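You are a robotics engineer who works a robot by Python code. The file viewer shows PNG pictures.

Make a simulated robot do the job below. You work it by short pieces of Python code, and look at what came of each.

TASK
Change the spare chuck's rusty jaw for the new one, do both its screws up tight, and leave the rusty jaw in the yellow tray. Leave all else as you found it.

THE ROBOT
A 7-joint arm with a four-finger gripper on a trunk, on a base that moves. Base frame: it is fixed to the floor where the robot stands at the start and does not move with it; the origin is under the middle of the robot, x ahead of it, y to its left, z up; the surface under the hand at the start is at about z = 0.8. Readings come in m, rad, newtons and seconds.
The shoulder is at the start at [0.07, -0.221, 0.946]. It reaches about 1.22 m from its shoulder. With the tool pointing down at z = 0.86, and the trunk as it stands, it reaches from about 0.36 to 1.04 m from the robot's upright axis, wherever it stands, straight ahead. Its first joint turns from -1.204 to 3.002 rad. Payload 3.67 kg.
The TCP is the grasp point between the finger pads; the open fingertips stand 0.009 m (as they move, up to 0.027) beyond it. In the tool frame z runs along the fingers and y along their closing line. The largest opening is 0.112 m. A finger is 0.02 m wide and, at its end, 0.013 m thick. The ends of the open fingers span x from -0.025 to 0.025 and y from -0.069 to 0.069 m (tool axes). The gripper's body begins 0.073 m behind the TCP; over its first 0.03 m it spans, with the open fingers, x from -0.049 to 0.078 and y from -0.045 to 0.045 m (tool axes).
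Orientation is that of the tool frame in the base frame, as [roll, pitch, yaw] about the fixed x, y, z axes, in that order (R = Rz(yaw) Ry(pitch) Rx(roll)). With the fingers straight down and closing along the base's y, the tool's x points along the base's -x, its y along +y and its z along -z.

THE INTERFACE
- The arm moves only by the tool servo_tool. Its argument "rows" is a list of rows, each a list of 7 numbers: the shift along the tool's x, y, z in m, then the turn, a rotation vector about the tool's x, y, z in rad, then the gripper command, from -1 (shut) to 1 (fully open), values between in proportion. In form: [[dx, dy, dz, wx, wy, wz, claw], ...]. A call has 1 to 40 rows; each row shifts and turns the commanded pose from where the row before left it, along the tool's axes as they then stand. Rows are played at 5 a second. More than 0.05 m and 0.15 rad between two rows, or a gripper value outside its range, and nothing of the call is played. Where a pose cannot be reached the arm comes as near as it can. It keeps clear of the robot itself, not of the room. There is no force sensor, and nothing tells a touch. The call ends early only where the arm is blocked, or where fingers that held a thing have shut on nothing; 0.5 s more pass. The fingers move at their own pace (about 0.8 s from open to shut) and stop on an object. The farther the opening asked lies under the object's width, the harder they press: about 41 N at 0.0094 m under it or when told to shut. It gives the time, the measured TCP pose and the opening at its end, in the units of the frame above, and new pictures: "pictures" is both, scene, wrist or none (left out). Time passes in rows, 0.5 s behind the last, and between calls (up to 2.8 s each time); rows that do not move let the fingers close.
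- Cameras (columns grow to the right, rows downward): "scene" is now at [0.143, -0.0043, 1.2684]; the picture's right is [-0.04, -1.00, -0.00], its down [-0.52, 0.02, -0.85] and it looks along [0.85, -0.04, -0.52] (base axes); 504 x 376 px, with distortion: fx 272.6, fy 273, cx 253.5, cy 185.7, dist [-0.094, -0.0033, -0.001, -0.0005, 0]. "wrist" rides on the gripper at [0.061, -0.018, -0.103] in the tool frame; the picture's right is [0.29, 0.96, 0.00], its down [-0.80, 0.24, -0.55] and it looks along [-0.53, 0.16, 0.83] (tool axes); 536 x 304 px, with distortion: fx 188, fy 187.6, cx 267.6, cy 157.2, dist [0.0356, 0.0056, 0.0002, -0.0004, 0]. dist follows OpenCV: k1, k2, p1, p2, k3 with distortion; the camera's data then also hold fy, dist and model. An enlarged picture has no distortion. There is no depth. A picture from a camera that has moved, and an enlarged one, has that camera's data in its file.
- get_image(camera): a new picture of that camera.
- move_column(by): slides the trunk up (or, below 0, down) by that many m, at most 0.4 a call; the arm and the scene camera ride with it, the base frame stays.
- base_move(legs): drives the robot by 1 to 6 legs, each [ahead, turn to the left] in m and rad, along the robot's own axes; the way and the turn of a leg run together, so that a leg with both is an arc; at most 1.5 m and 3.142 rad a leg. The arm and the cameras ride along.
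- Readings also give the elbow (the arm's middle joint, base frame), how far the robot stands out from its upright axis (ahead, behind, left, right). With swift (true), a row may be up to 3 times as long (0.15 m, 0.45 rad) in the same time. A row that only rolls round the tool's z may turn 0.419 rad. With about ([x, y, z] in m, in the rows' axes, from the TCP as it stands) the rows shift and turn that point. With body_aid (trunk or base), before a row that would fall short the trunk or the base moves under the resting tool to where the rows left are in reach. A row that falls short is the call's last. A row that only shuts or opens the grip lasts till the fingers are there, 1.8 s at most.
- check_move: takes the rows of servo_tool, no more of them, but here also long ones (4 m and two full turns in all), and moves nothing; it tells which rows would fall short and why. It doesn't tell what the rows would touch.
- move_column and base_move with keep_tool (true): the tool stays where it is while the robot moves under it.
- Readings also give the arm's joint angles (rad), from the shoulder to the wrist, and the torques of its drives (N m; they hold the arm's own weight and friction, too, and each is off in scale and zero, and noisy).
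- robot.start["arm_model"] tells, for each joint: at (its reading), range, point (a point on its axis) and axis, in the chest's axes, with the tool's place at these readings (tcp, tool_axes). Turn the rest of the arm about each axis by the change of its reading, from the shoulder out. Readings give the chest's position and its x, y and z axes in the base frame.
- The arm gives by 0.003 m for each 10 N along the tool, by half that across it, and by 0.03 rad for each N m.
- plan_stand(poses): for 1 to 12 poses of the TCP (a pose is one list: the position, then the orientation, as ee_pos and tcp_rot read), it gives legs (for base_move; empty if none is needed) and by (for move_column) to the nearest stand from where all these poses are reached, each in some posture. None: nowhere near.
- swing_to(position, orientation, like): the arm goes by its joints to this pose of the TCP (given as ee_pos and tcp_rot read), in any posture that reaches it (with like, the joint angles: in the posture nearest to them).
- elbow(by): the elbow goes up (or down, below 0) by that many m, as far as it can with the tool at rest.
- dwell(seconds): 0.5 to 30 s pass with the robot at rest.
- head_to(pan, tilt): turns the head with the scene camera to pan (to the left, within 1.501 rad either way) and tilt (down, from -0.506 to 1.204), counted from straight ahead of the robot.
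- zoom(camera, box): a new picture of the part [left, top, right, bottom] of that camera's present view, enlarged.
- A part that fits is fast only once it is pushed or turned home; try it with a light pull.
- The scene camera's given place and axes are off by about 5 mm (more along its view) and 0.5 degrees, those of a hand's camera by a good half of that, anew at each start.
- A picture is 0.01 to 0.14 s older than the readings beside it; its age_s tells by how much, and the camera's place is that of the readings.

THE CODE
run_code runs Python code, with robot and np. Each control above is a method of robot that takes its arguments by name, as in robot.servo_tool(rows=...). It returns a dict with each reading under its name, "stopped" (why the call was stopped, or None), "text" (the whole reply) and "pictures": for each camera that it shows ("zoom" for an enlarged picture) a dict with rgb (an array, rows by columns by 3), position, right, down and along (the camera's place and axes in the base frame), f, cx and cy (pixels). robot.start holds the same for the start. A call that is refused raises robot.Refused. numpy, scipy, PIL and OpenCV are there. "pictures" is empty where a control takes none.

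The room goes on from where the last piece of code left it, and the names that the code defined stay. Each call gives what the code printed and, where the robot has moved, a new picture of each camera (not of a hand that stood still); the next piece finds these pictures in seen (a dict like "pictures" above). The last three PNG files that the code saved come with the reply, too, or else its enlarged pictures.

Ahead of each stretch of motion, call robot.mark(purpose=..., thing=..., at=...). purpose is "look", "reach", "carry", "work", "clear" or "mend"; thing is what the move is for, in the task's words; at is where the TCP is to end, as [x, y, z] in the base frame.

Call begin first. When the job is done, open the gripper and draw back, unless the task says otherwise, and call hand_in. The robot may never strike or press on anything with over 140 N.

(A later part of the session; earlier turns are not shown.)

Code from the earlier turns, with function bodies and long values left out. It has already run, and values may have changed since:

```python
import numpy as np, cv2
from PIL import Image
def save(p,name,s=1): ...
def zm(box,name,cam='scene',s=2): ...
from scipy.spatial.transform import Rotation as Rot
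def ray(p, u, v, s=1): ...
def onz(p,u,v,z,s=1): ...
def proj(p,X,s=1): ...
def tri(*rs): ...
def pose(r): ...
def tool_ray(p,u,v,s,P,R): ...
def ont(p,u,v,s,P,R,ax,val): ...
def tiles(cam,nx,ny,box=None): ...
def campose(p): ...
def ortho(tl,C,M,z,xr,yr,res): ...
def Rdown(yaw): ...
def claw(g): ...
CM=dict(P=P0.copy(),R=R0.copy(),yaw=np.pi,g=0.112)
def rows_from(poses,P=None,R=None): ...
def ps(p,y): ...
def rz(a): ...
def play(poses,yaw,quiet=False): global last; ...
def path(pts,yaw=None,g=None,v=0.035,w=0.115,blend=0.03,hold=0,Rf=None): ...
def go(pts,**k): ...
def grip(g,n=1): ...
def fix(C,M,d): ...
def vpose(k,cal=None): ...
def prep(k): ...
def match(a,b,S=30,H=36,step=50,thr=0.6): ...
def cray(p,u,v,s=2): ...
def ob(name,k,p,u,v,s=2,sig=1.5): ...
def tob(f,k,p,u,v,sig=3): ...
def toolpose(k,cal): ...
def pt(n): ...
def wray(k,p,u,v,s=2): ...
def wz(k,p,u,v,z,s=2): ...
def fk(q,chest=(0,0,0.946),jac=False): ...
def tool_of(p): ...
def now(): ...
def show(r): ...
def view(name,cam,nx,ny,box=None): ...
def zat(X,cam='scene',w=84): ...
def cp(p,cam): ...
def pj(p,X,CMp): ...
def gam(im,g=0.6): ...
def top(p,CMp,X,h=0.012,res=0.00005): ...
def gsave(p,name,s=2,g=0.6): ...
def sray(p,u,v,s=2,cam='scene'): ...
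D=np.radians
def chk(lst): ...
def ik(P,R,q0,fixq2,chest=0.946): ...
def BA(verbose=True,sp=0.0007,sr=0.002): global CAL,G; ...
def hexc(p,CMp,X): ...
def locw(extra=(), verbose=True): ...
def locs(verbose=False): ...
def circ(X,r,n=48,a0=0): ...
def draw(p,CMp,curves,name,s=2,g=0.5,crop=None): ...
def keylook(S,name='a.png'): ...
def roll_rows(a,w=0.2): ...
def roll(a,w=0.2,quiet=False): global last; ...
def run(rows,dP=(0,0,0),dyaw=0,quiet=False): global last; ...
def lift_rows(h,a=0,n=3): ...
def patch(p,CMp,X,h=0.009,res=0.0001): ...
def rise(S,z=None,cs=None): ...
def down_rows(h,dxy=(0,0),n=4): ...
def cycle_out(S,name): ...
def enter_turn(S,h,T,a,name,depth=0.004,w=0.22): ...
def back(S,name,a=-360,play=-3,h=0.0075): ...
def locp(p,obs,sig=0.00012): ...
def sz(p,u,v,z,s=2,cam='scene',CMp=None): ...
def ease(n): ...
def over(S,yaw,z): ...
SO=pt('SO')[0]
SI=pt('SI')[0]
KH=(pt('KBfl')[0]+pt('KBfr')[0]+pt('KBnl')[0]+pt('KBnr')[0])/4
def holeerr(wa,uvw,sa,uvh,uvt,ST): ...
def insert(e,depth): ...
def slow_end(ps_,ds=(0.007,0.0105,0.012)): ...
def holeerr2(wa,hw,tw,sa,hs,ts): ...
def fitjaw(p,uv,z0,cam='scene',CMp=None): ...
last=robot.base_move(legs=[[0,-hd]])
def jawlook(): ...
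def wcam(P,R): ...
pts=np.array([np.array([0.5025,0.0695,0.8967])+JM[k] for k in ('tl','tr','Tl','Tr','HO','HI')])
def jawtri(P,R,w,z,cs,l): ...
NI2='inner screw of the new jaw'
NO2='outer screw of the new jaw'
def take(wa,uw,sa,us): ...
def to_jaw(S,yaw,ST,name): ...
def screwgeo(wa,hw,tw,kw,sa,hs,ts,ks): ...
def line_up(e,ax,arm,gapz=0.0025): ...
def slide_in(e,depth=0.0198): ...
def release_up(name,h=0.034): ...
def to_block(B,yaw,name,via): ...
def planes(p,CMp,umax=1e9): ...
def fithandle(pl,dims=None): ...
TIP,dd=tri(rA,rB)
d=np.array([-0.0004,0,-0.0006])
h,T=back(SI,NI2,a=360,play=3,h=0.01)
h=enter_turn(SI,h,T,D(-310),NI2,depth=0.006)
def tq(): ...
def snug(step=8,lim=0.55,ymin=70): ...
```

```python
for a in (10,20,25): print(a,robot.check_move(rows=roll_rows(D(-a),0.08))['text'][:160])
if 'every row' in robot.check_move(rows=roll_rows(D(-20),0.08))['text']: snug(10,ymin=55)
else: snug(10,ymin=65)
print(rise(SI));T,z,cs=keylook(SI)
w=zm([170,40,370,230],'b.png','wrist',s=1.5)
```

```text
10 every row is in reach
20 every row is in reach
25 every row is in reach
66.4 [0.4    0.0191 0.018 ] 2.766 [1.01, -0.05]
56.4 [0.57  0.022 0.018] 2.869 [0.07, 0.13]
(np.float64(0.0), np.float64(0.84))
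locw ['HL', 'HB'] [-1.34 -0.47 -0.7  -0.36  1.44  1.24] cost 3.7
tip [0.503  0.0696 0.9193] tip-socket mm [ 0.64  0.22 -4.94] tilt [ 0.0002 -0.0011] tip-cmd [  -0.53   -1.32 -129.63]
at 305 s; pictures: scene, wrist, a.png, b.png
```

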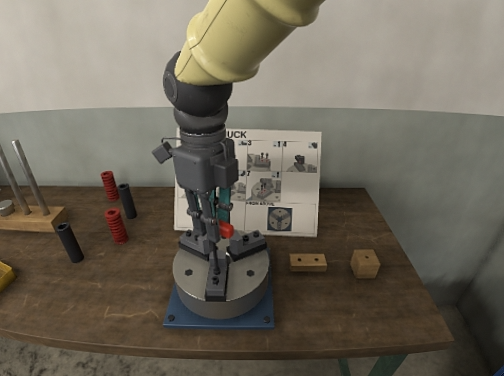

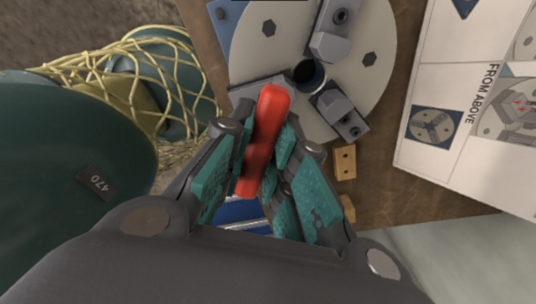

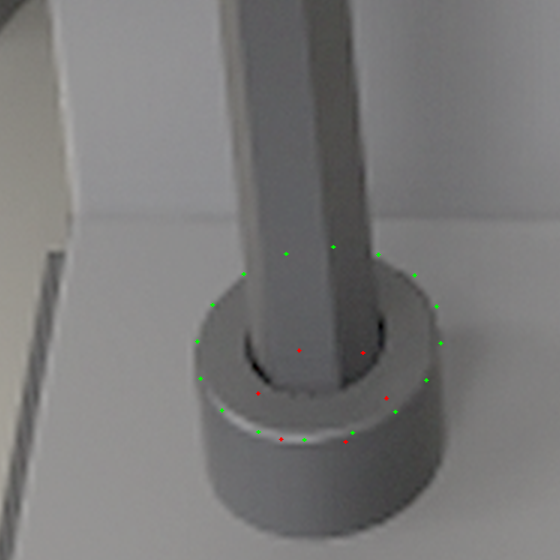

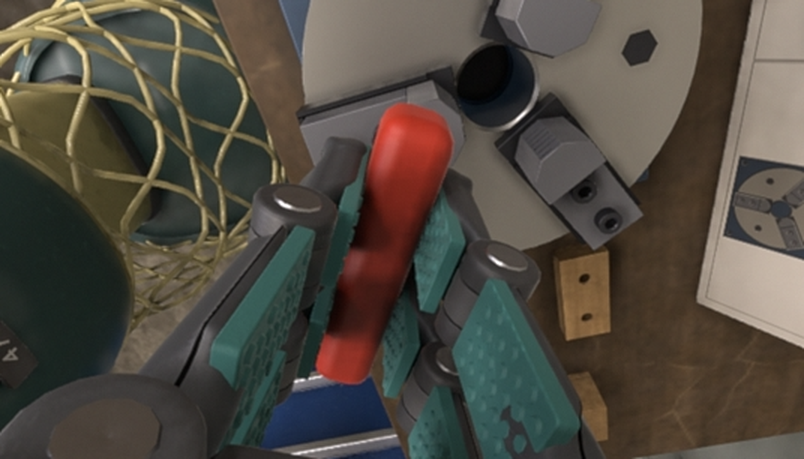

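```python
h,T=back(SI,NI2,a=120,play=4,h=0.013)
cs=locs();z=zat(SI,w=40);Image.fromarray(gam(top(z,cs,SI,h=0.009,res=0.00003),0.5)).save('b.png');print(np.degrees(CM['yaw']))
```

```text
t 307.0 stop None P [0.5003 0.0686 1.0632] err mm [-3.2 -2.3  1.3] ee err [-1.8  0.1  0.9] rot err [0.002  0.003  0.0068] gap 0.018
   q [2.557, 0.342, 1.098, 2.053, -0.724, -1.194, 1.293] tau [30.89, 1.16, 11.14, -11.4, -0.05, 0.04, 0.19] chest [0.0002, 0.0006, 1.0262]
rise (np.float64(0.0), np.float64(0.87))
locw ['HR'] [ 1.11  1.32  0.12  1.04 -0.92  0.49] cost 3.6
tip [0.5013 0.0708 0.9332] tip-socket mm [-1.06  1.4   9.02] tilt [-0.0021  0.003 ] tip-cmd [  -2.23   -0.14 -128.67]
180.39999999999998
at 307 s; pictures: scene, wrist, a.png, b.png
```

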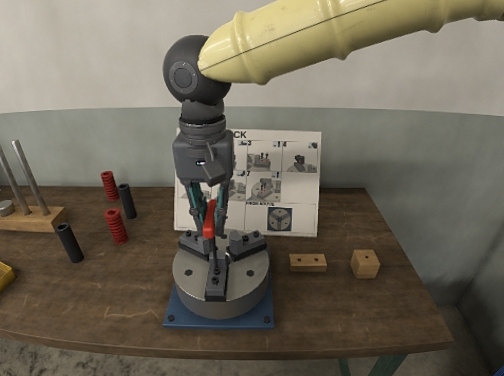

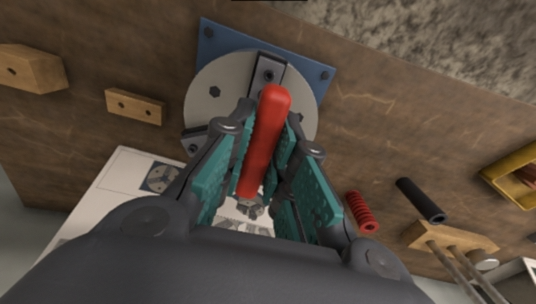

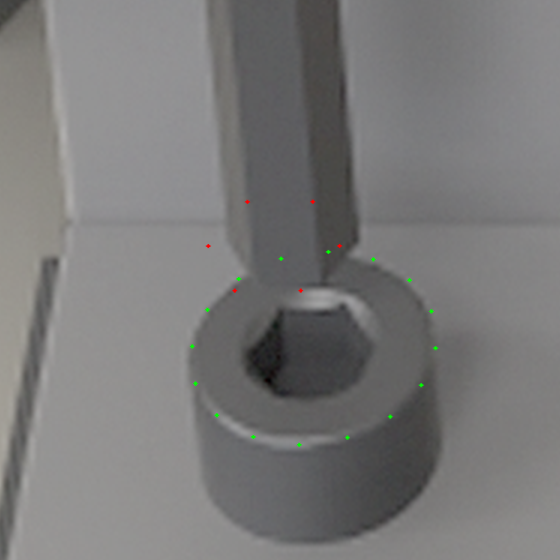

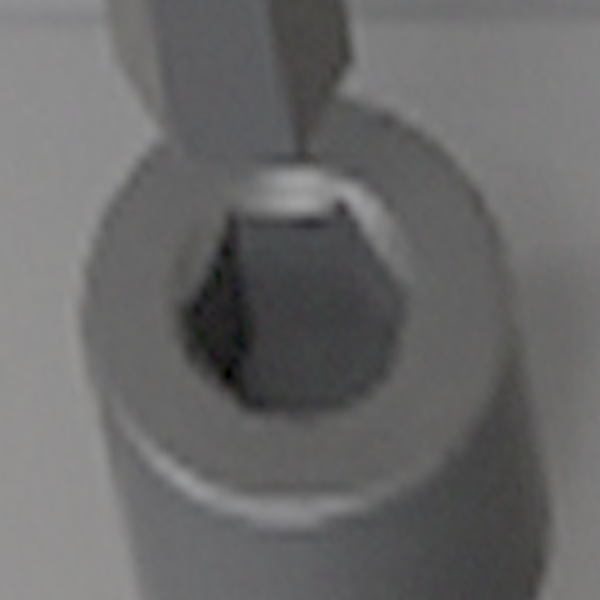

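```python
TIP[1]=-0.0004
P,R=locw();T=P+R@TIP-[0,0.0001,0];d=SI-[0,0,0.006]-T;print(d)
robot.mark(purpose='work',thing=NI2,at=(CM['P']+d).tolist())
rows=down_rows(-d[2],d[:2],n=6);rows[0][5]=-D(2.5)
run(rows,d,D(2.5))
T,z,cs=keylook(SI)
if T[2]-SI[2]<-0.0035:
    def snug(step=10,lim=1.2,ymin=70,n=12):
        for i in range(n):
            if np.degrees(CM['yaw'])-step<ymin: break
            roll(D(-step),0.08,quiet=True);t=tq();print(round(np.degrees(CM['yaw']),1),np.round(t,4),last['joint angles'][6],last['joint torques'][4:6])
            if last['stopped'] or abs(t[0]-0.12)>lim or abs(t[1])>0.008+0.03*lim*1.15 or t[2]>0.019: break
    snug(10,0.95,n=6)
w=zm([170,40,370,230],'b.png','wrist',s=1.5)
```

```text
locw ['HR'] [ 1.11  1.32  0.12  1.04 -0.92  0.49] cost 3.6
[ 0.001  -0.0005 -0.015 ]
t 308.3 stop None P [0.5022 0.0708 1.0545] err mm [-2.4  0.3  7.6] ee err [-1.8  2.6  6.5] rot err [ 0.0032 -0.0087  0.0028] gap 0.0176
   q [2.541, 0.34, 1.101, 2.063, -0.752, -1.182, 1.276] tau [24.48, -3.25, 7.26, -5.84, 0.18, 0.28, 0.11] chest [-0.0003, 0.0004, 1.0265]
locw ['HR'] [ 0.29  0.57 -0.    0.45 -0.23  0.16] cost 0.5
tip [0.5038 0.0714 0.9245] tip-socket mm [1.42 2.04 0.24] tilt [0.009  0.0036] tip-cmd [  -0.8     0.98 -122.43]
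at 308 s; pictures: scene, wrist, a.png, b.png
```

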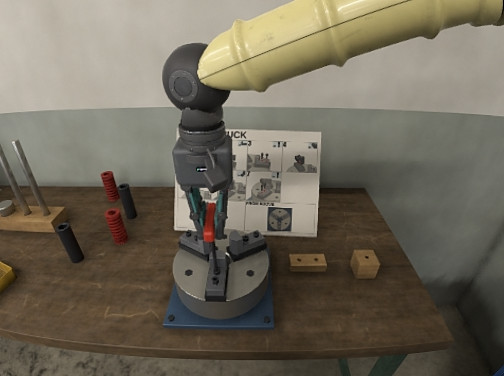

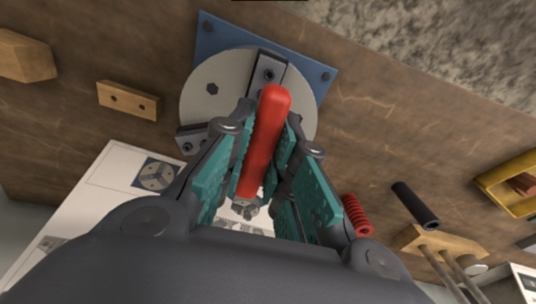

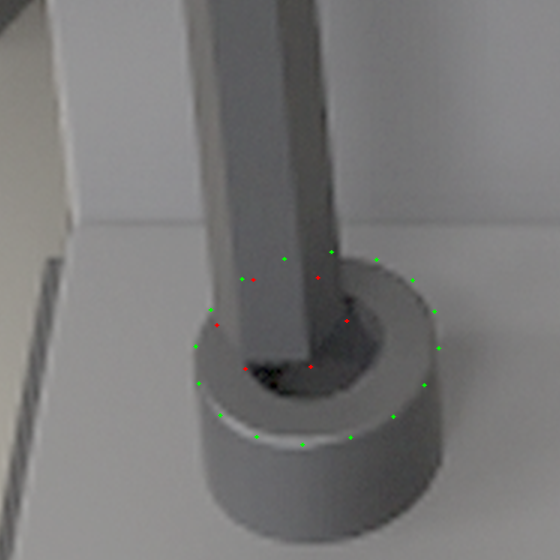

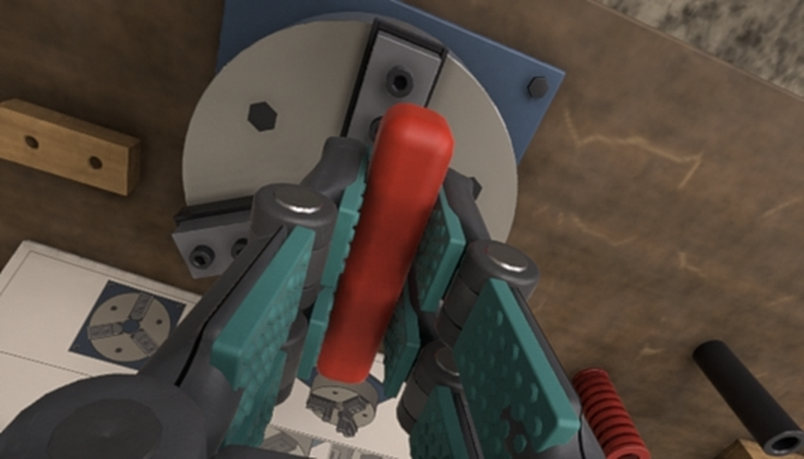

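```python
robot.mark(purpose='mend',thing=NI2,at=(CM['P']+[-0.0008,-0.0013,0]).tolist())
d=np.array([-0.0008,-0.0013,0.0085]);dt=CM['R'].T@[d[0],d[1],0]
rows=lift_rows(0.0085)+[[float(dt[0]),float(dt[1]),0,0,0,0,-1]]
run(rows,d,0)
T,z,cs=keylook(SI)
```

```text
t 309.4 stop None P [0.5019 0.0692 1.0564] err mm [-1.9  0.1  1.1] ee err [-0.7  1.1  0.5] rot err [ 0.0039 -0.0027  0.0048] gap 0.0176
   q [2.545, 0.346, 1.101, 2.063, -0.744, -1.187, 1.269] tau [31.95, 0.11, 12.52, -11.34, -0.14, -0.06, 0.16] chest [0.0002, 0.0004, 1.0262]
locw ['HR'] [-0.45 -0.04 -0.14  0.01  0.37 -0.14] cost 0.3
tip [0.5019 0.0693 0.9263] tip-socket mm [-0.45 -0.04  2.05] tilt [0.0024 0.0039] tip-cmd [  -1.86    0.2  -129.12]
at 309 s; pictures: scene, wrist, a.png
```

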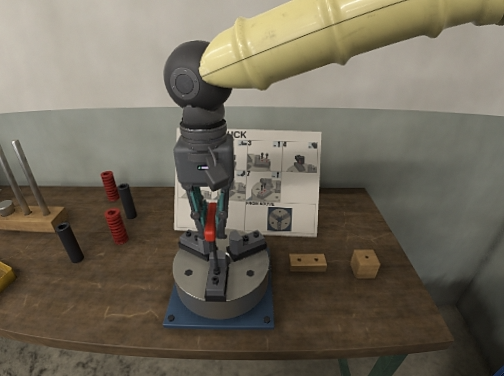

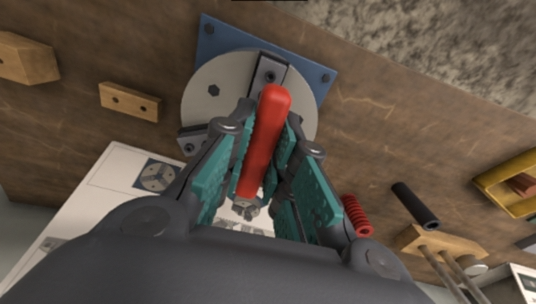

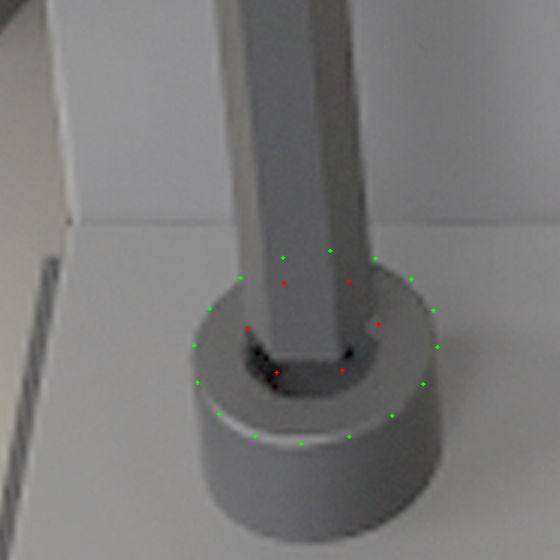

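```python
def snug(step=10,lim=1.2,ymin=70,n=12):
    for i in range(n):
        if np.degrees(CM['yaw'])-step<ymin: break
        roll(D(-step),0.08,quiet=True);t=tq();print(round(np.degrees(CM['yaw']),1),np.round(t,4),last['joint angles'][6],last['joint torques'][4:6])
        if last['stopped'] or abs(t[0]-0.12)>lim or abs(t[1])>0.008+0.03*lim*1.15 or t[2]>0.019: break
d=np.array([0.0,-0.0001,-0.0082])
robot.mark(purpose='work',thing=NI2,at=(CM['P']+d).tolist())
run(down_rows(-d[2],d[:2],n=5),d,0)
T,z,cs=keylook(SI)
if T[2]-SI[2]<-0.0035: snug(10,0.95,n=6)
w=zm([170,40,370,230],'b.png','wrist',s=1.5)
```

```text
t 310.6 stop None P [0.5029 0.0674 1.049 ] err mm [-0.8 -1.7  1.8] ee err [-0.2 -0.4  1.5] rot err [ 0.0089 -0.0001  0.0033] gap 0.0176
   q [2.539, 0.346, 1.094, 2.072, -0.749, -1.173, 1.271] tau [32.98, 1.1, 11.47, -10.58, -0.46, -0.54, 0.03] chest [0.0003, 0.0006, 1.0262]
locw ['HR'] [-0.49  0.83 -0.3   0.71  0.4  -0.04] cost 1.2
tip [0.5026 0.0691 0.9186] tip-socket mm [ 0.22 -0.31 -5.56] tilt [-0.0003  0.0096] tip-cmd [  -1.19    0.03 -128.53]
172.9 [0.62   0.0249 0.0184] 1.4 [-0.06, -0.01]
162.9 [0.64   0.0321 0.0184] 1.538 [0.05, -0.33]
152.9 [0.86   0.0408 0.0184] 1.663 [-0.17, 0.03]
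142.9 [1.21   0.046  0.0184] 1.798 [0.24, -0.79]
at 314 s; pictures: scene, wrist, a.png, b.png
```

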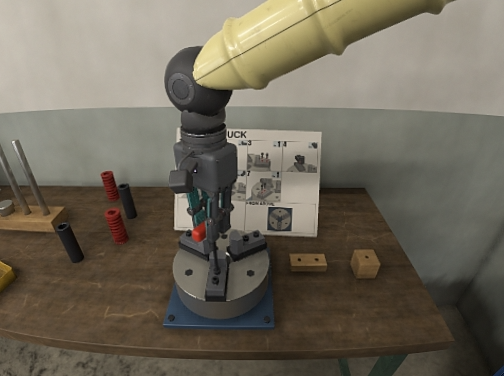

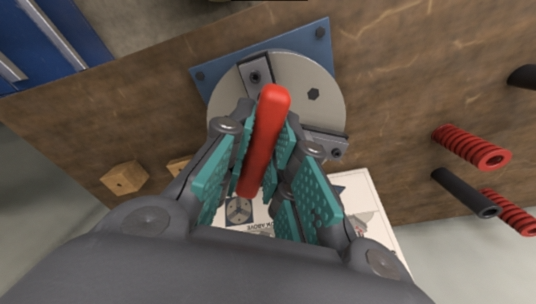

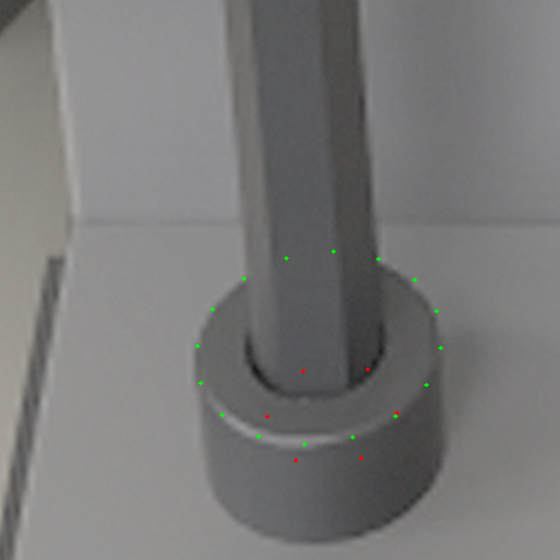

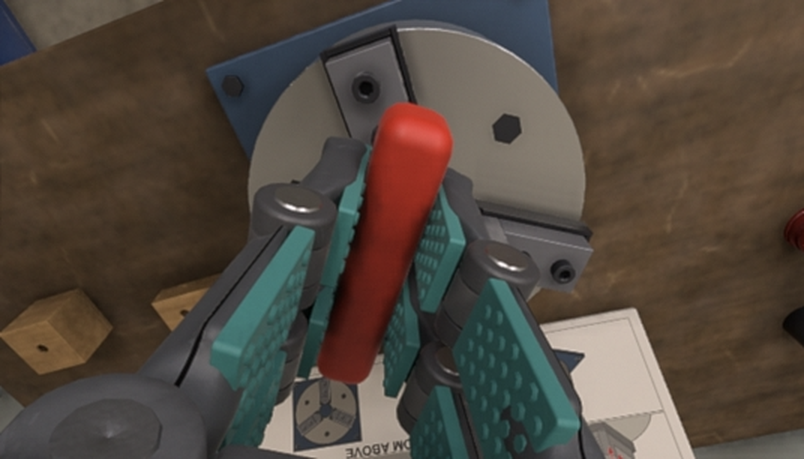

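```python
snug(8,1.7,n=4)
w=zm([170,40,370,230],'b.png','wrist',s=1.5)
```

```text
134.9 [1.29   0.0503 0.0184] 1.901 [-0.34, -0.61]
126.9 [1.37   0.0537 0.0184] 2.009 [0.06, -0.7]
118.9 [1.46   0.0606 0.0184] 2.101 [1.02, -0.86]
110.9 [1.77   0.0628 0.0184] 2.206 [0.12, -0.39]
at 316 s; pictures: scene, wrist, b.png
```

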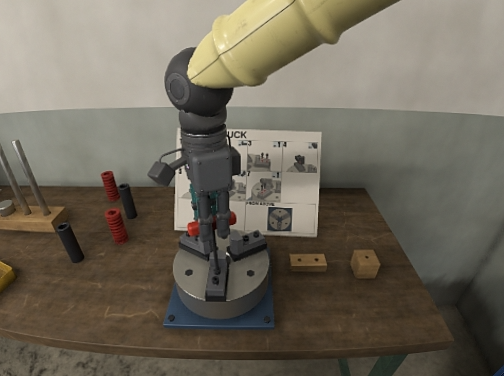

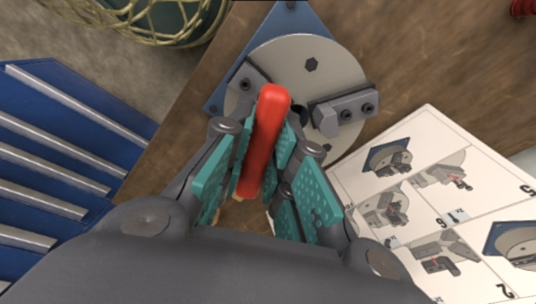

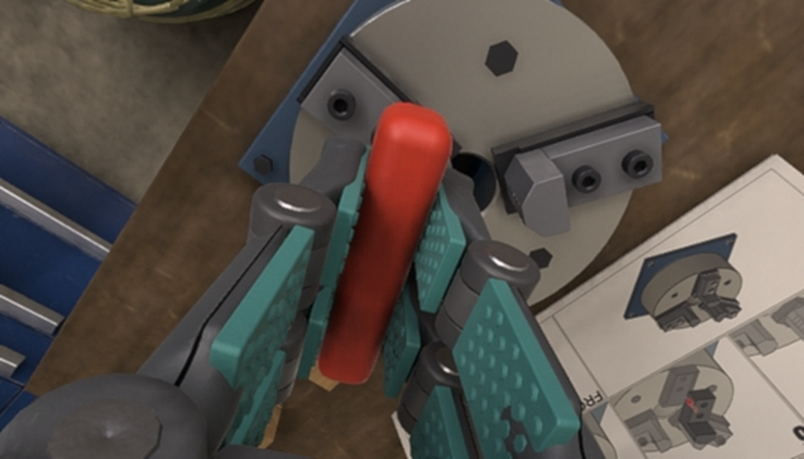

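```python
p0=CM['P'].copy();y0=CM['yaw'];sv=dict(CM)
end=p0+[-0.0259-0.0003,0.0006,0.0148]
robot.mark(purpose='reach',thing=NO2,at=end.tolist())
rows=[[0,0,0,0,0,-D(8),-1]]+lift_rows(0.0165)+roll_rows(D(418)-y0-D(8),0.33)
CM['P']=p0+[0,0,0.0165];CM['yaw']=D(418);CM['R']=Rdown(CM['yaw'])
ps_,yw=path([end+[0,0,0.0015]],yaw=D(448.3),w=0.1)
ps_=slow_end(ps_,(0.001,0.0015))
rows+=rows_from(ps_);CM.update(sv)
t=robot.check_move(rows=rows)['text'];print(len(rows),t);assert 'every row' in t
run(rows,end-p0,D(448.3)-y0)
print(rise(SI),rise(SO));S=SO+[0,0,0.005]
T,z,cs=keylook(S)
```

```text
28 every row is in reach
t 322.5 stop None P [0.4754 0.0695 1.0628] err mm [-2.2 -0.1  0.8] ee err [-1.3  0.3  1.4] rot err [ 0.0031 -0.0067  0.0072] gap 0.0176
   q [1.883, 0.415, 1.829, 2.103, -1.127, -1.738, -2.925] tau [39.67, -1.34, 16.58, -6.59, -0.16, 0.06, 0.24] chest [0.0003, 0.0002, 1.0262]
(np.float64(0.1), np.float64(0.51)) (np.float64(4.9), np.float64(0.86))
locw ['HL', 'HB'] [ 0.69 -0.06 -0.69  0.08  0.2   0.16] cost 1.3
tip [0.4765 0.0697 0.9321] tip-socket mm [0.   0.44 2.94] tilt [0.0064 0.0032] tip-cmd [  -1.05    0.12 -129.89]
at 322 s; pictures: scene, wrist, a.png
```

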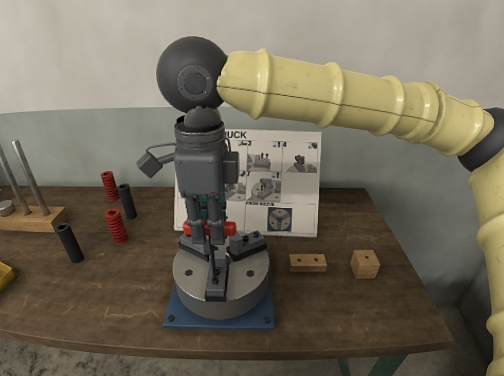

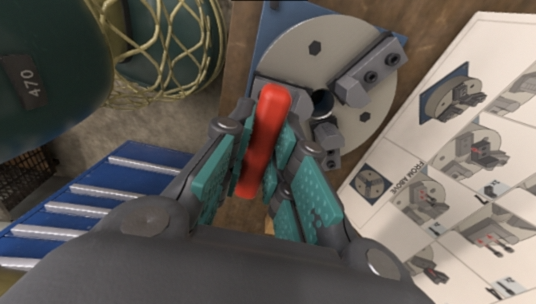

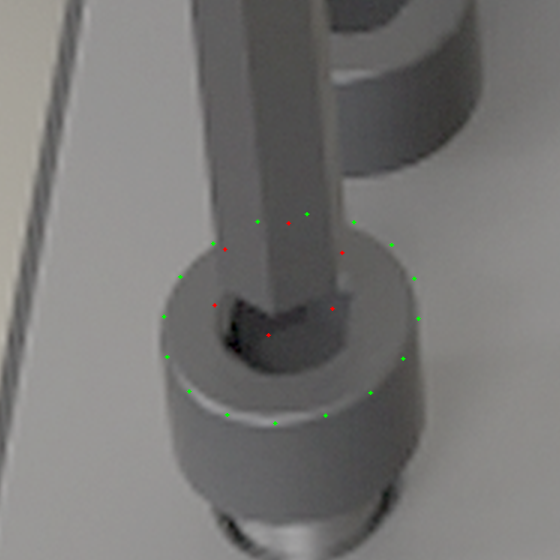

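```python
TIP=np.array([-0.0004,0.0001,0.1294])
d=np.array([-0.0005,-0.0001,-0.0065])
robot.mark(purpose='work',thing=NO2,at=(CM['P']+d).tolist())
run(down_rows(-d[2],d[:2],n=5),d,0)
T,z,cs=keylook(S)
```

```text
t 324.0 stop None P [0.4773 0.0684 1.056 ] err mm [ 0.2 -1.1  0.5] ee err [0.3 0.2 0.2] rot err [ 0.0064 -0.0005  0.0053] gap 0.0176
   q [1.869, 0.417, 1.831, 2.108, -1.136, -1.737, -2.92] tau [40.69, -0.7, 17.09, -5.64, -0.11, -0.6, 0.09] chest [0.0012, -0.0019, 1.0263]
locw ['HL', 'HB'] [-0.26  0.53 -0.52  0.38  0.54  1.4 ] cost 1.4
tip [0.4771 0.0695 0.9261] tip-socket mm [ 0.56  0.15 -3.05] tilt [-0.      0.0068] tip-cmd [   0.     -0.07 -129.38]
at 324 s; pictures: scene, wrist, a.png
```

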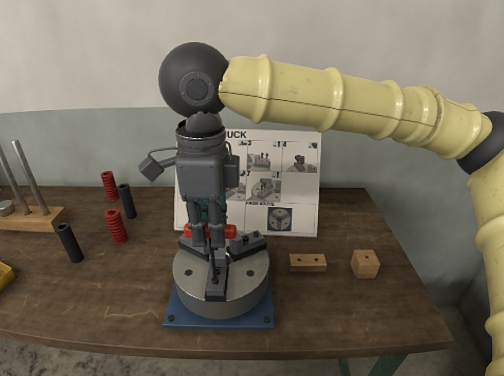

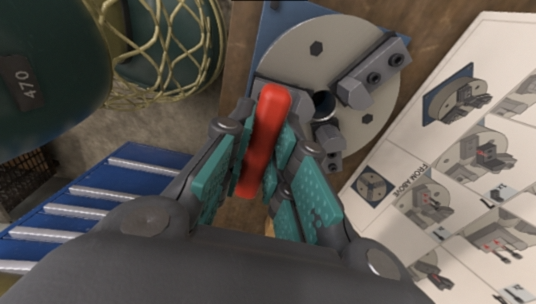

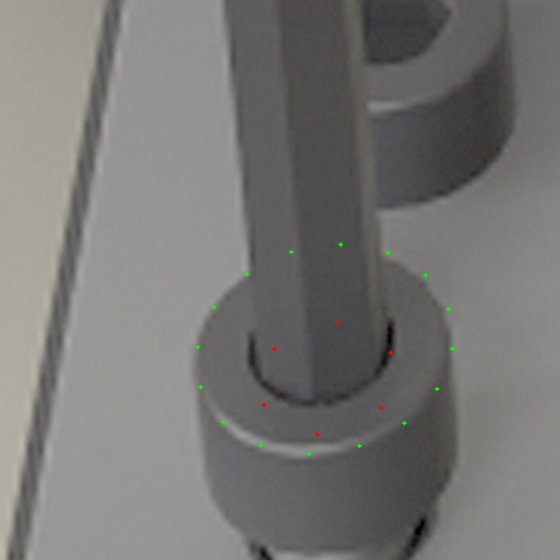

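```python
d=np.array([-0.0008,0,-0.003])
robot.mark(purpose='work',thing=NO2,at=(CM['P']+d).tolist())
rows=down_rows(-d[2],d[:2],n=2)+roll_rows(D(-364),0.22)
t=robot.check_move(rows=rows)['text'];assert 'every row' in t,t
run(rows,d,D(-364))
h=rise(SO);print(h,last['elbow']);T,z,cs=keylook(SO+[0,0,h[0]/1e3])
```

```text
t 330.7 stop None P [0.4765 0.0698 1.0539] err mm [0.2 0.2 1.4] ee err [0.  0.9 0.8] rot err [ 0.0057 -0.006   0.0058] gap 0.018
   q [2.88, 0.134, 0.796, 2.115, -0.342, -0.953, 2.634] tau [23.78, 6.7, 5.05, -13.45, 0.0, -0.83, 0.17] chest [0.0012, -0.0017, 1.0261]
(np.float64(3.7), np.float64(0.84)) [0.2294, -0.2646, 1.5228]
locw ['HL', 'HB'] [-0.59 -0.47 -0.39 -0.37  0.74  0.1 ] cost 0.9
tip [0.4767 0.0696 0.9241] tip-socket mm [ 0.15  0.28 -3.71] tilt [0.0052 0.0053] tip-cmd [   0.4     0.05 -128.35]
at 331 s; pictures: scene, wrist, a.png
```

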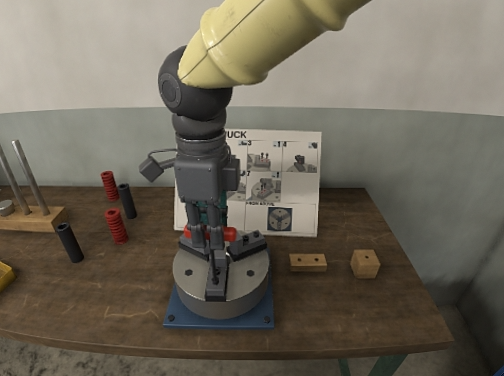

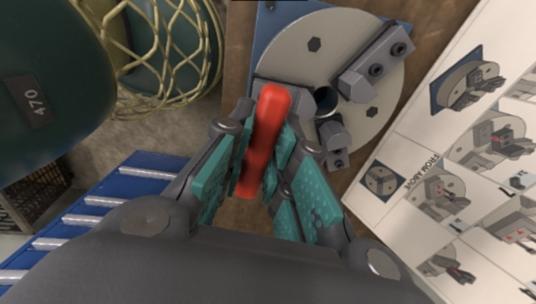

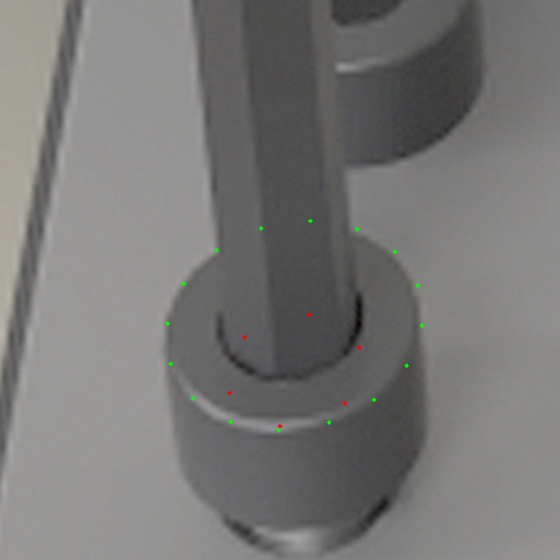

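```python
def back_near(S,name,a,play=4):
    robot.mark(purpose='work',thing=name,at=(CM['P']-[0,0,0.00125]).tolist())
    rows=lift_rows(0.01,D(play))+roll_rows(D(a),0.33)+[[0,0,0.0012,0,0,0,-1],[0,0,0.0008,0,0,0,-1]]
    t=robot.check_move(rows=rows)['text'];assert 'every row' in t,t
    run(rows,(0,0,0.008),D(a+play))
    hh=rise(S);print('rise',hh)
    T,z,cs=keylook(S+[0,0,hh[0]/1e3]);return hh[0]/1e3,T
for k in (1,2,3):
    h,T=back_near(SO,NO2,360)
    if not(abs(h-(0.005-0.00125*k))<0.0005 and np.linalg.norm((T-SO)[:2])<0.0025 and T[2]-SO[2]-h>0.0008): print('check');break
    S=SO+[0,0,h];d=S-[0,0,0.003]-T
    run(down_rows(-d[2],d[:2],n=4),d,0,quiet=True);T,z,cs=keylook(S)
    if T[2]-S[2]>-0.0015: print('not in');break
    d=np.array([*((S-T)[:2]*0.6),-0.0026])
    run(down_rows(-d[2],d[:2],n=1)+roll_rows(D(-364),0.22),d,D(-364));print('rise',rise(SO))
```

```text
t 335.9 stop None P [0.4736 0.0683 1.0625] err mm [-2.7 -1.3  2. ] ee err [-1.6 -0.7  0.9] rot err [0.0033 0.0015 0.0082] gap 0.018
   q [1.836, 0.403, 1.878, 2.105, -1.141, -1.78, -2.901] tau [39.39, 0.22, 16.49, -6.34, -0.3, 0.1, 0.13] chest [0.0009, -0.0018, 1.026]
rise (np.float64(3.6), np.float64(0.83))
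locw ['HL', 'HB'] [ 0.47  0.61 -0.78  0.64  0.48 -0.03] cost 1.7
tip [0.4739 0.069  0.9323] tip-socket mm [-2.6  -0.32  4.55] tilt [-0.002   0.0039] tip-cmd [  -2.36   -0.54 -128.18]
check
at 336 s; pictures: scene, wrist, a.png
```

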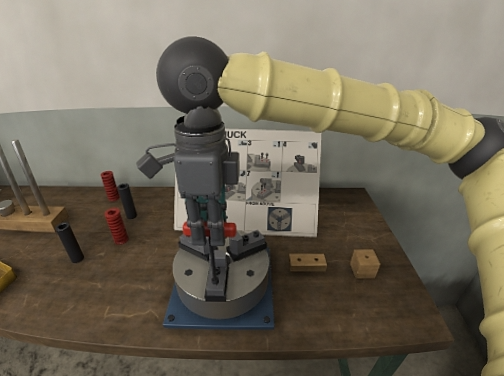

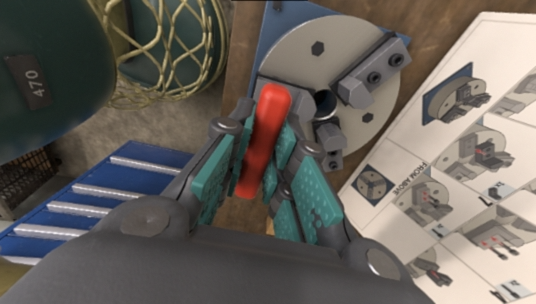

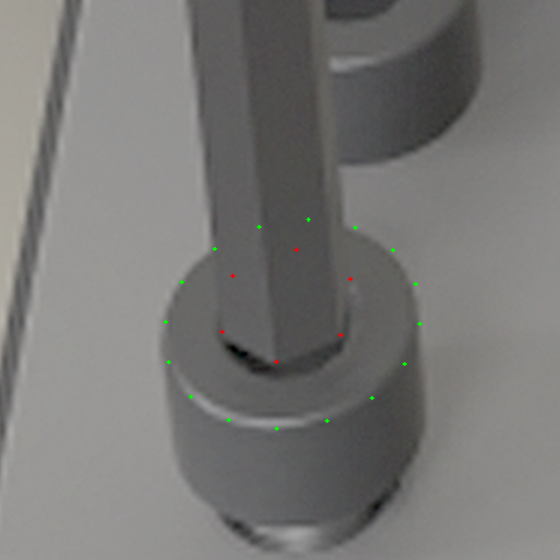

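```python
def enter(S,T):
    for i in range(3):
        e=S-T
        if np.linalg.norm(e[:2])<0.0009: break
        d=np.array([*(e[:2]*0.75),min(0,e[2]+0.002)])
        run(down_rows(-d[2],d[:2],n=2),d,0,quiet=True);T,z,cs=keylook(S)
    d=S-[0,0,0.003]-T
    assert np.linalg.norm(d[:2])<0.0012
    run(down_rows(-d[2],d[:2],n=4),d,0,quiet=True);T,z,cs=keylook(S)
    assert T[2]-S[2]<-0.0015,'not in'
    return np.array([*((S-T)[:2]*0.6),min(-0.002,max(-0.0035,S[2]-0.0056-T[2]))])
for k in (1,2,3):
    if k>1: h,T=back_near(SO,NO2,360)
    assert abs(h-(0.005-0.00125*k))<0.0005 and T[2]-SO[2]-h>0.0008
    d=enter(SO+[0,0,h],T)
    run(down_rows(-d[2],d[:2],n=1)+roll_rows(D(-364),0.22),d,D(-364));print('rise',rise(SO))
```

```text
locw ['HL', 'HB'] [-0.11  0.32  0.29  0.15 -0.32  1.15] cost 0.7
tip [0.4758 0.0683 0.929 ] tip-socket mm [-0.71 -1.    1.31] tilt [-0.0013  0.0036] tip-cmd [  -2.42   -1.46 -128.88]
locw ['HL', 'HB'] [-0.54 -0.39  0.06 -0.39  0.24  0.42] cost 0.6
tip [0.4771 0.0691 0.9287] tip-socket mm [ 0.61 -0.2   0.92] tilt [-0.002   0.0025] tip-cmd [  -1.63   -1.41 -129.27]
locw ['HL', 'HB'] [ 1.23  0.08  0.34  0.06 -1.23  1.18] cost 2.7
tip [0.4766 0.0697 0.9253] tip-socket mm [ 0.08  0.41 -2.49] tilt [-0.0018  0.0038] tip-cmd [  -1.56   -1.   -128.75]
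t 344.7 stop None P [0.476  0.0702 1.0515] err mm [-2.2 -0.3  0.6] ee err [-0.6 -0.1  1.7] rot err [-0.0031 -0.0051  0.0046] gap 0.018
   q [2.883, 0.12, 0.791, 2.11, -0.335, -0.956, 2.627] tau [23.26, 8.61, 5.03, -15.42, 0.13, 0.16, 0.23] chest [0.0011, -0.002, 1.0261]
rise (np.float64(2.4), np.float64(0.84))
t 349.9 stop None P [0.4759 0.0699 1.0589] err mm [-2.2 -0.5  0.1] ee err [-1.  -0.5 -0.1] rot err [ 0.0041 -0.      0.0021] gap 0.018
   q [1.843, 0.405, 1.866, 2.105, -1.145, -1.77, -2.904] tau [39.56, -1.55, 16.86, -5.49, 0.11, 0.26, 0.16] chest [0.0011, -0.002, 1.0263]
rise (np.float64(2.4), np.float64(0.82))
locw ['HL', 'HB'] [ 0.53 -0.18  0.3  -0.2  -0.75  1.05] cost 1.1
tip [0.4766 0.0699 0.9298] tip-socket mm [0.1  0.57 3.3 ] tilt [0.0008 0.0039] tip-cmd [  -1.49   -0.6  -129.05]
locw ['HL', 'HB'] [-0.   -0.67 -0.83 -0.44  0.77  0.3 ] cost 1.7
tip [0.4769 0.0697 0.9233] tip-socket mm [ 0.4   0.35 -3.27] tilt [0.0054 0.0028] tip-cmd [  -1.09   -0.24 -129.32]
t 357.4 stop None P [0.475  0.0707 1.0514] err mm [-2.8  1.   1.2] ee err [-1.5  0.2  1.5] rot err [ 0.0063 -0.0083  0.0081] gap 0.018
   q [2.894, 0.119, 0.78, 2.117, -0.319, -0.941, 2.606] tau [23.61, 7.61, 6.4, -13.07, 0.07, -0.72, 0.31] chest [0.001, 0.0001, 1.0248]
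rise (np.float64(1.2), np.float64(0.82))
t 362.8 stop None P [0.4751 0.0697 1.061 ] err mm [-2.7 -0.   2.8] ee err [-1.4  0.6  0. ] rot err [ 0.0013 -0.0012  0.0033] gap 0.018
   q [1.815, 0.396, 1.897, 2.103, -1.154, -1.803, -2.889] tau [40.88, 0.17, 16.55, -5.54, -0.17, -0.04, 0.12] chest [0.0003, -0.0004, 1.0267]
rise (np.float64(1.2), np.float64(0.81))
locw ['HL', 'HB'] [ 0.44 -0.64 -0.96 -0.35  0.67 -0.36] cost 2.2
tip [0.4757 0.0688 0.9307] tip-socket mm [-0.83 -0.54  5.34] tilt [0.0005 0.001 ] tip-cmd [  -2.08   -0.92 -127.58]
locw ['HL', 'HB'] [ 0.1  -0.74 -0.83 -0.54  0.62  1.03] cost 2.3
tip [0.4769 0.0692 0.9272] tip-socket mm [ 0.4  -0.06  1.85] tilt [ 0.0017 -0.0002] tip-cmd [  -1.47   -0.84 -127.73]
locw ['HL', 'HB'] [ 1.   -0.55 -0.96 -0.21  0.31 -0.1 ] cost 3.0
tip [0.4767 0.0697 0.9216] tip-socket mm [ 0.18  0.41 -3.7 ] tilt [-0.0011 -0.0021] tip-cmd [  -1.29   -0.43 -128.43]
t 370.9 stop None P [0.4756 0.0712 1.0486] err mm [-2.3  1.3  0.5] ee err [-2.4  0.9  1.8] rot err [ 0.0032 -0.0095 -0.0009] gap 0.018
   q [2.88, 0.126, 0.791, 2.117, -0.34, -0.944, 2.635] tau [22.52, 5.27, 4.21, -11.54, -0.3, -0.68, 0.0] chest [-0.0002, -0.0002, 1.0267]
rise (np.float64(-0.1), np.float64(0.8))
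at 371 s; pictures: scene, wrist, a.png
```

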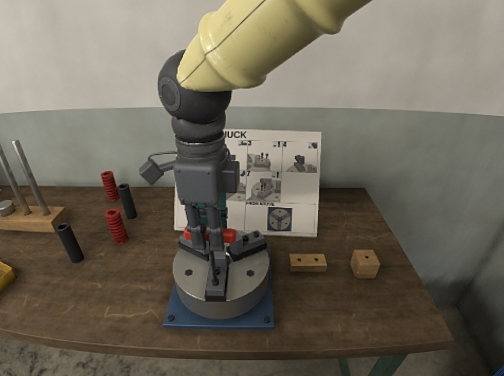

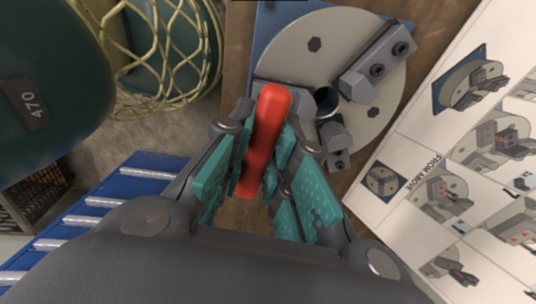

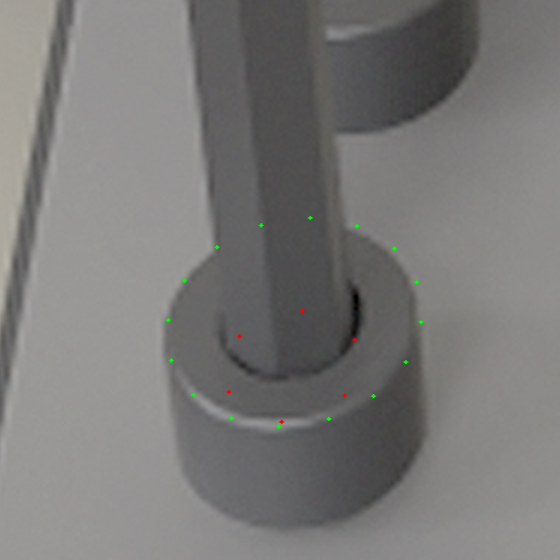

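```python
h,T=back_near(SO,NO2,180)
assert T[2]-SO[2]>0.0008
d=enter(SO,T)
run(down_rows(-d[2],d[:2],n=1)+roll_rows(D(-64),0.12),d,D(-64));print(np.degrees(CM['yaw']),tq())
if tq()[0]<1.4: snug(16,1.5,n=2)
w=zm([170,40,370,230],'b.png','wrist',s=1.5)
```

```text
t 374.2 stop None P [0.477  0.0692 1.0575] err mm [-0.9 -0.7  1.4] ee err [-1.9  0.1  0.6] rot err [0.0038 0.002  0.0019] gap 0.0176
   q [2.253, 0.438, 1.44, 2.105, -0.946, -1.417, 0.037] tau [35.28, -2.48, 15.42, -10.3, -0.04, -0.08, 0.12] chest [0.0002, -0.0004, 1.0264]
rise (np.float64(-0.1), np.float64(0.78))
locw ['HR', 'HB'] [-1.24 -0.12 -0.66 -0.11  1.5   0.41] cost 2.7
tip [0.4752 0.0699 0.9274] tip-socket mm [-1.34  0.63  3.37] tilt [-0.0036  0.0037] tip-cmd [  -2.7     0.03 -128.66]
locw ['HR', 'HB'] [-1.07  1.03 -1.24  0.76  1.83 -0.19] cost 5.1
tip [0.477  0.0696 0.9266] tip-socket mm [0.51 0.31 2.47] tilt [-0.0054  0.0038] tip-cmd [  -1.86    0.18 -128.18]
locw ['HR', 'HB'] [-1.04 -1.26  0.11 -0.91  0.62 -0.08] cost 3.2
tip [0.4764 0.0694 0.9216] tip-socket mm [-0.12  0.1  -2.56] tilt [-0.0076 -0.0001] tip-cmd [  -1.97    0.28 -127.74]
t 378.6 stop None P [0.4766 0.069  1.0496] err mm [-1.9 -0.1  3.3] ee err [-1.5  0.7  3.4] rot err [0.0014 0.0043 0.0391] gap 0.0179
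   q [2.436, 0.394, 1.239, 2.114, -0.836, -1.258, 0.997] tau [30.42, 0.02, 10.49, -11.38, -0.69, -0.69, 1.25] chest [-0.0001, 0.0, 1.0272]
204.3 (1.25, np.float64(0.0391005783693775), 0.0179)
188.3 [1.32   0.0501 0.0181] 1.225 [0.01, -1.3]
172.3 [1.59   0.0627 0.0181] 1.447 [0.35, -1.73]
at 381 s; pictures: scene, wrist, a.png, b.png
```

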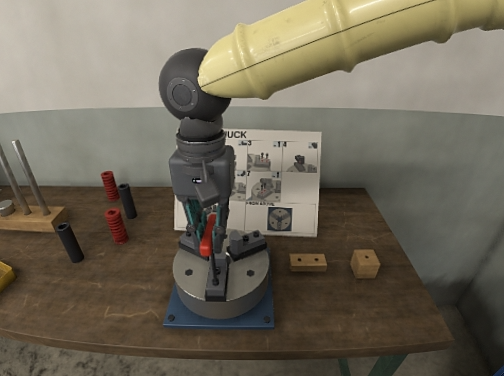

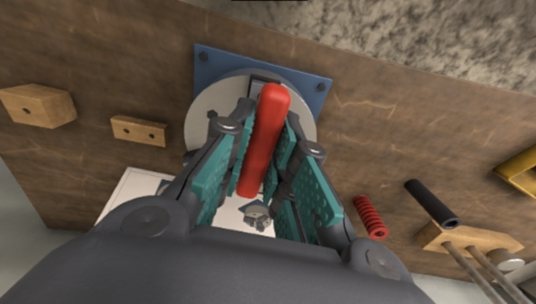

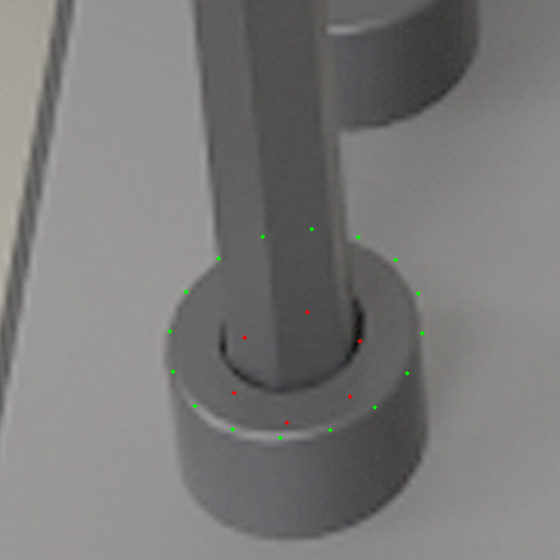

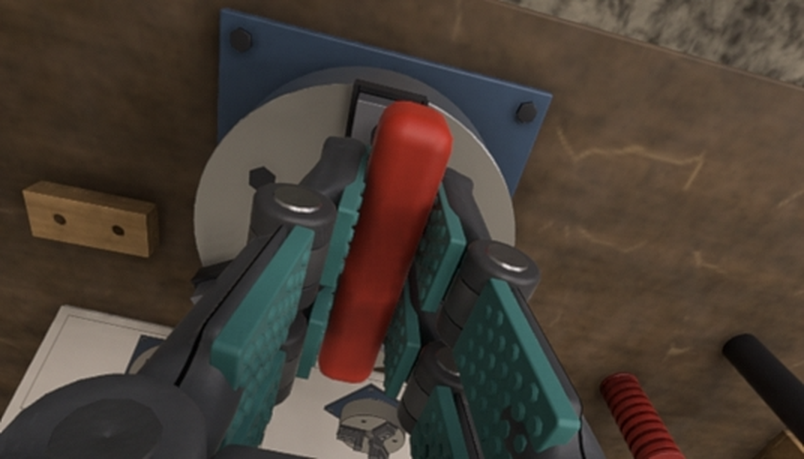

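```python
p0=CM['P'].copy();y0=CM['yaw'];sv=dict(CM)
robot.mark(purpose='carry',thing='hex key',at=[KH[0],KH[1],0.935])
rows=[[0,0,0,0,0,-D(8),-1]]+lift_rows(0.016)
CM['P']=p0+[0,0,0.016];CM['yaw']=y0+D(8);CM['R']=Rdown(CM['yaw'])
end=KH+[0,0,0.1294+0.008+0.012]
ps_,yw=path([p0+[-0.002,-0.005,0.03],[0.51,-0.08,1.075],end+[0,0,0.025],end],yaw=D(270),blend=0.04,v=0.03)
rows+=rows_from(slow_end(ps_));CM.update(sv)
t=robot.check_move(rows=rows)['text'];print(len(rows),t);assert 'every row' in t
run(rows,end-[0,0,0.012]-p0,D(270)-y0)
zk6=zat(KH+[0,0,0.008],w=44);gsave(zk6,'a.png',2,0.5)
wf9=zm([225,50,315,120],'b.png','wrist');gsave(wf9,'b.png',2,0.7)
cs=locs();z=zat([0.487,0.0696,0.915],w=52);print(rise(SI,z,cs),rise(SO,z,cs));draw(z,cs,[(pts[:4],(255,0,0)),(circ(SI,0.0065,12),(0,255,0)),(circ(SO,0.0065,12),(0,255,0))],'c.png');
```

```text
21 every row is in reach
t 385.4 stop None P [ 0.6081 -0.2797  0.9864] err mm [1.2 0.4 0.2] ee err [ 0.4 -0.2  0.1] rot err [ 0.0041 -0.0042  0.004 ] gap 0.0182
   q [2.232, 1.051, 1.168, 2.084, -1.211, -1.573, -0.604] tau [31.16, -17.73, 18.05, -5.65, 0.12, -0.04, 0.26] chest [0.0002, -0.0008, 1.0264]
(np.float64(0.1), np.float64(0.92)) (np.float64(0.2), np.float64(0.92))
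at 385 s; pictures: scene, wrist, a.png, b.png, c.png
```

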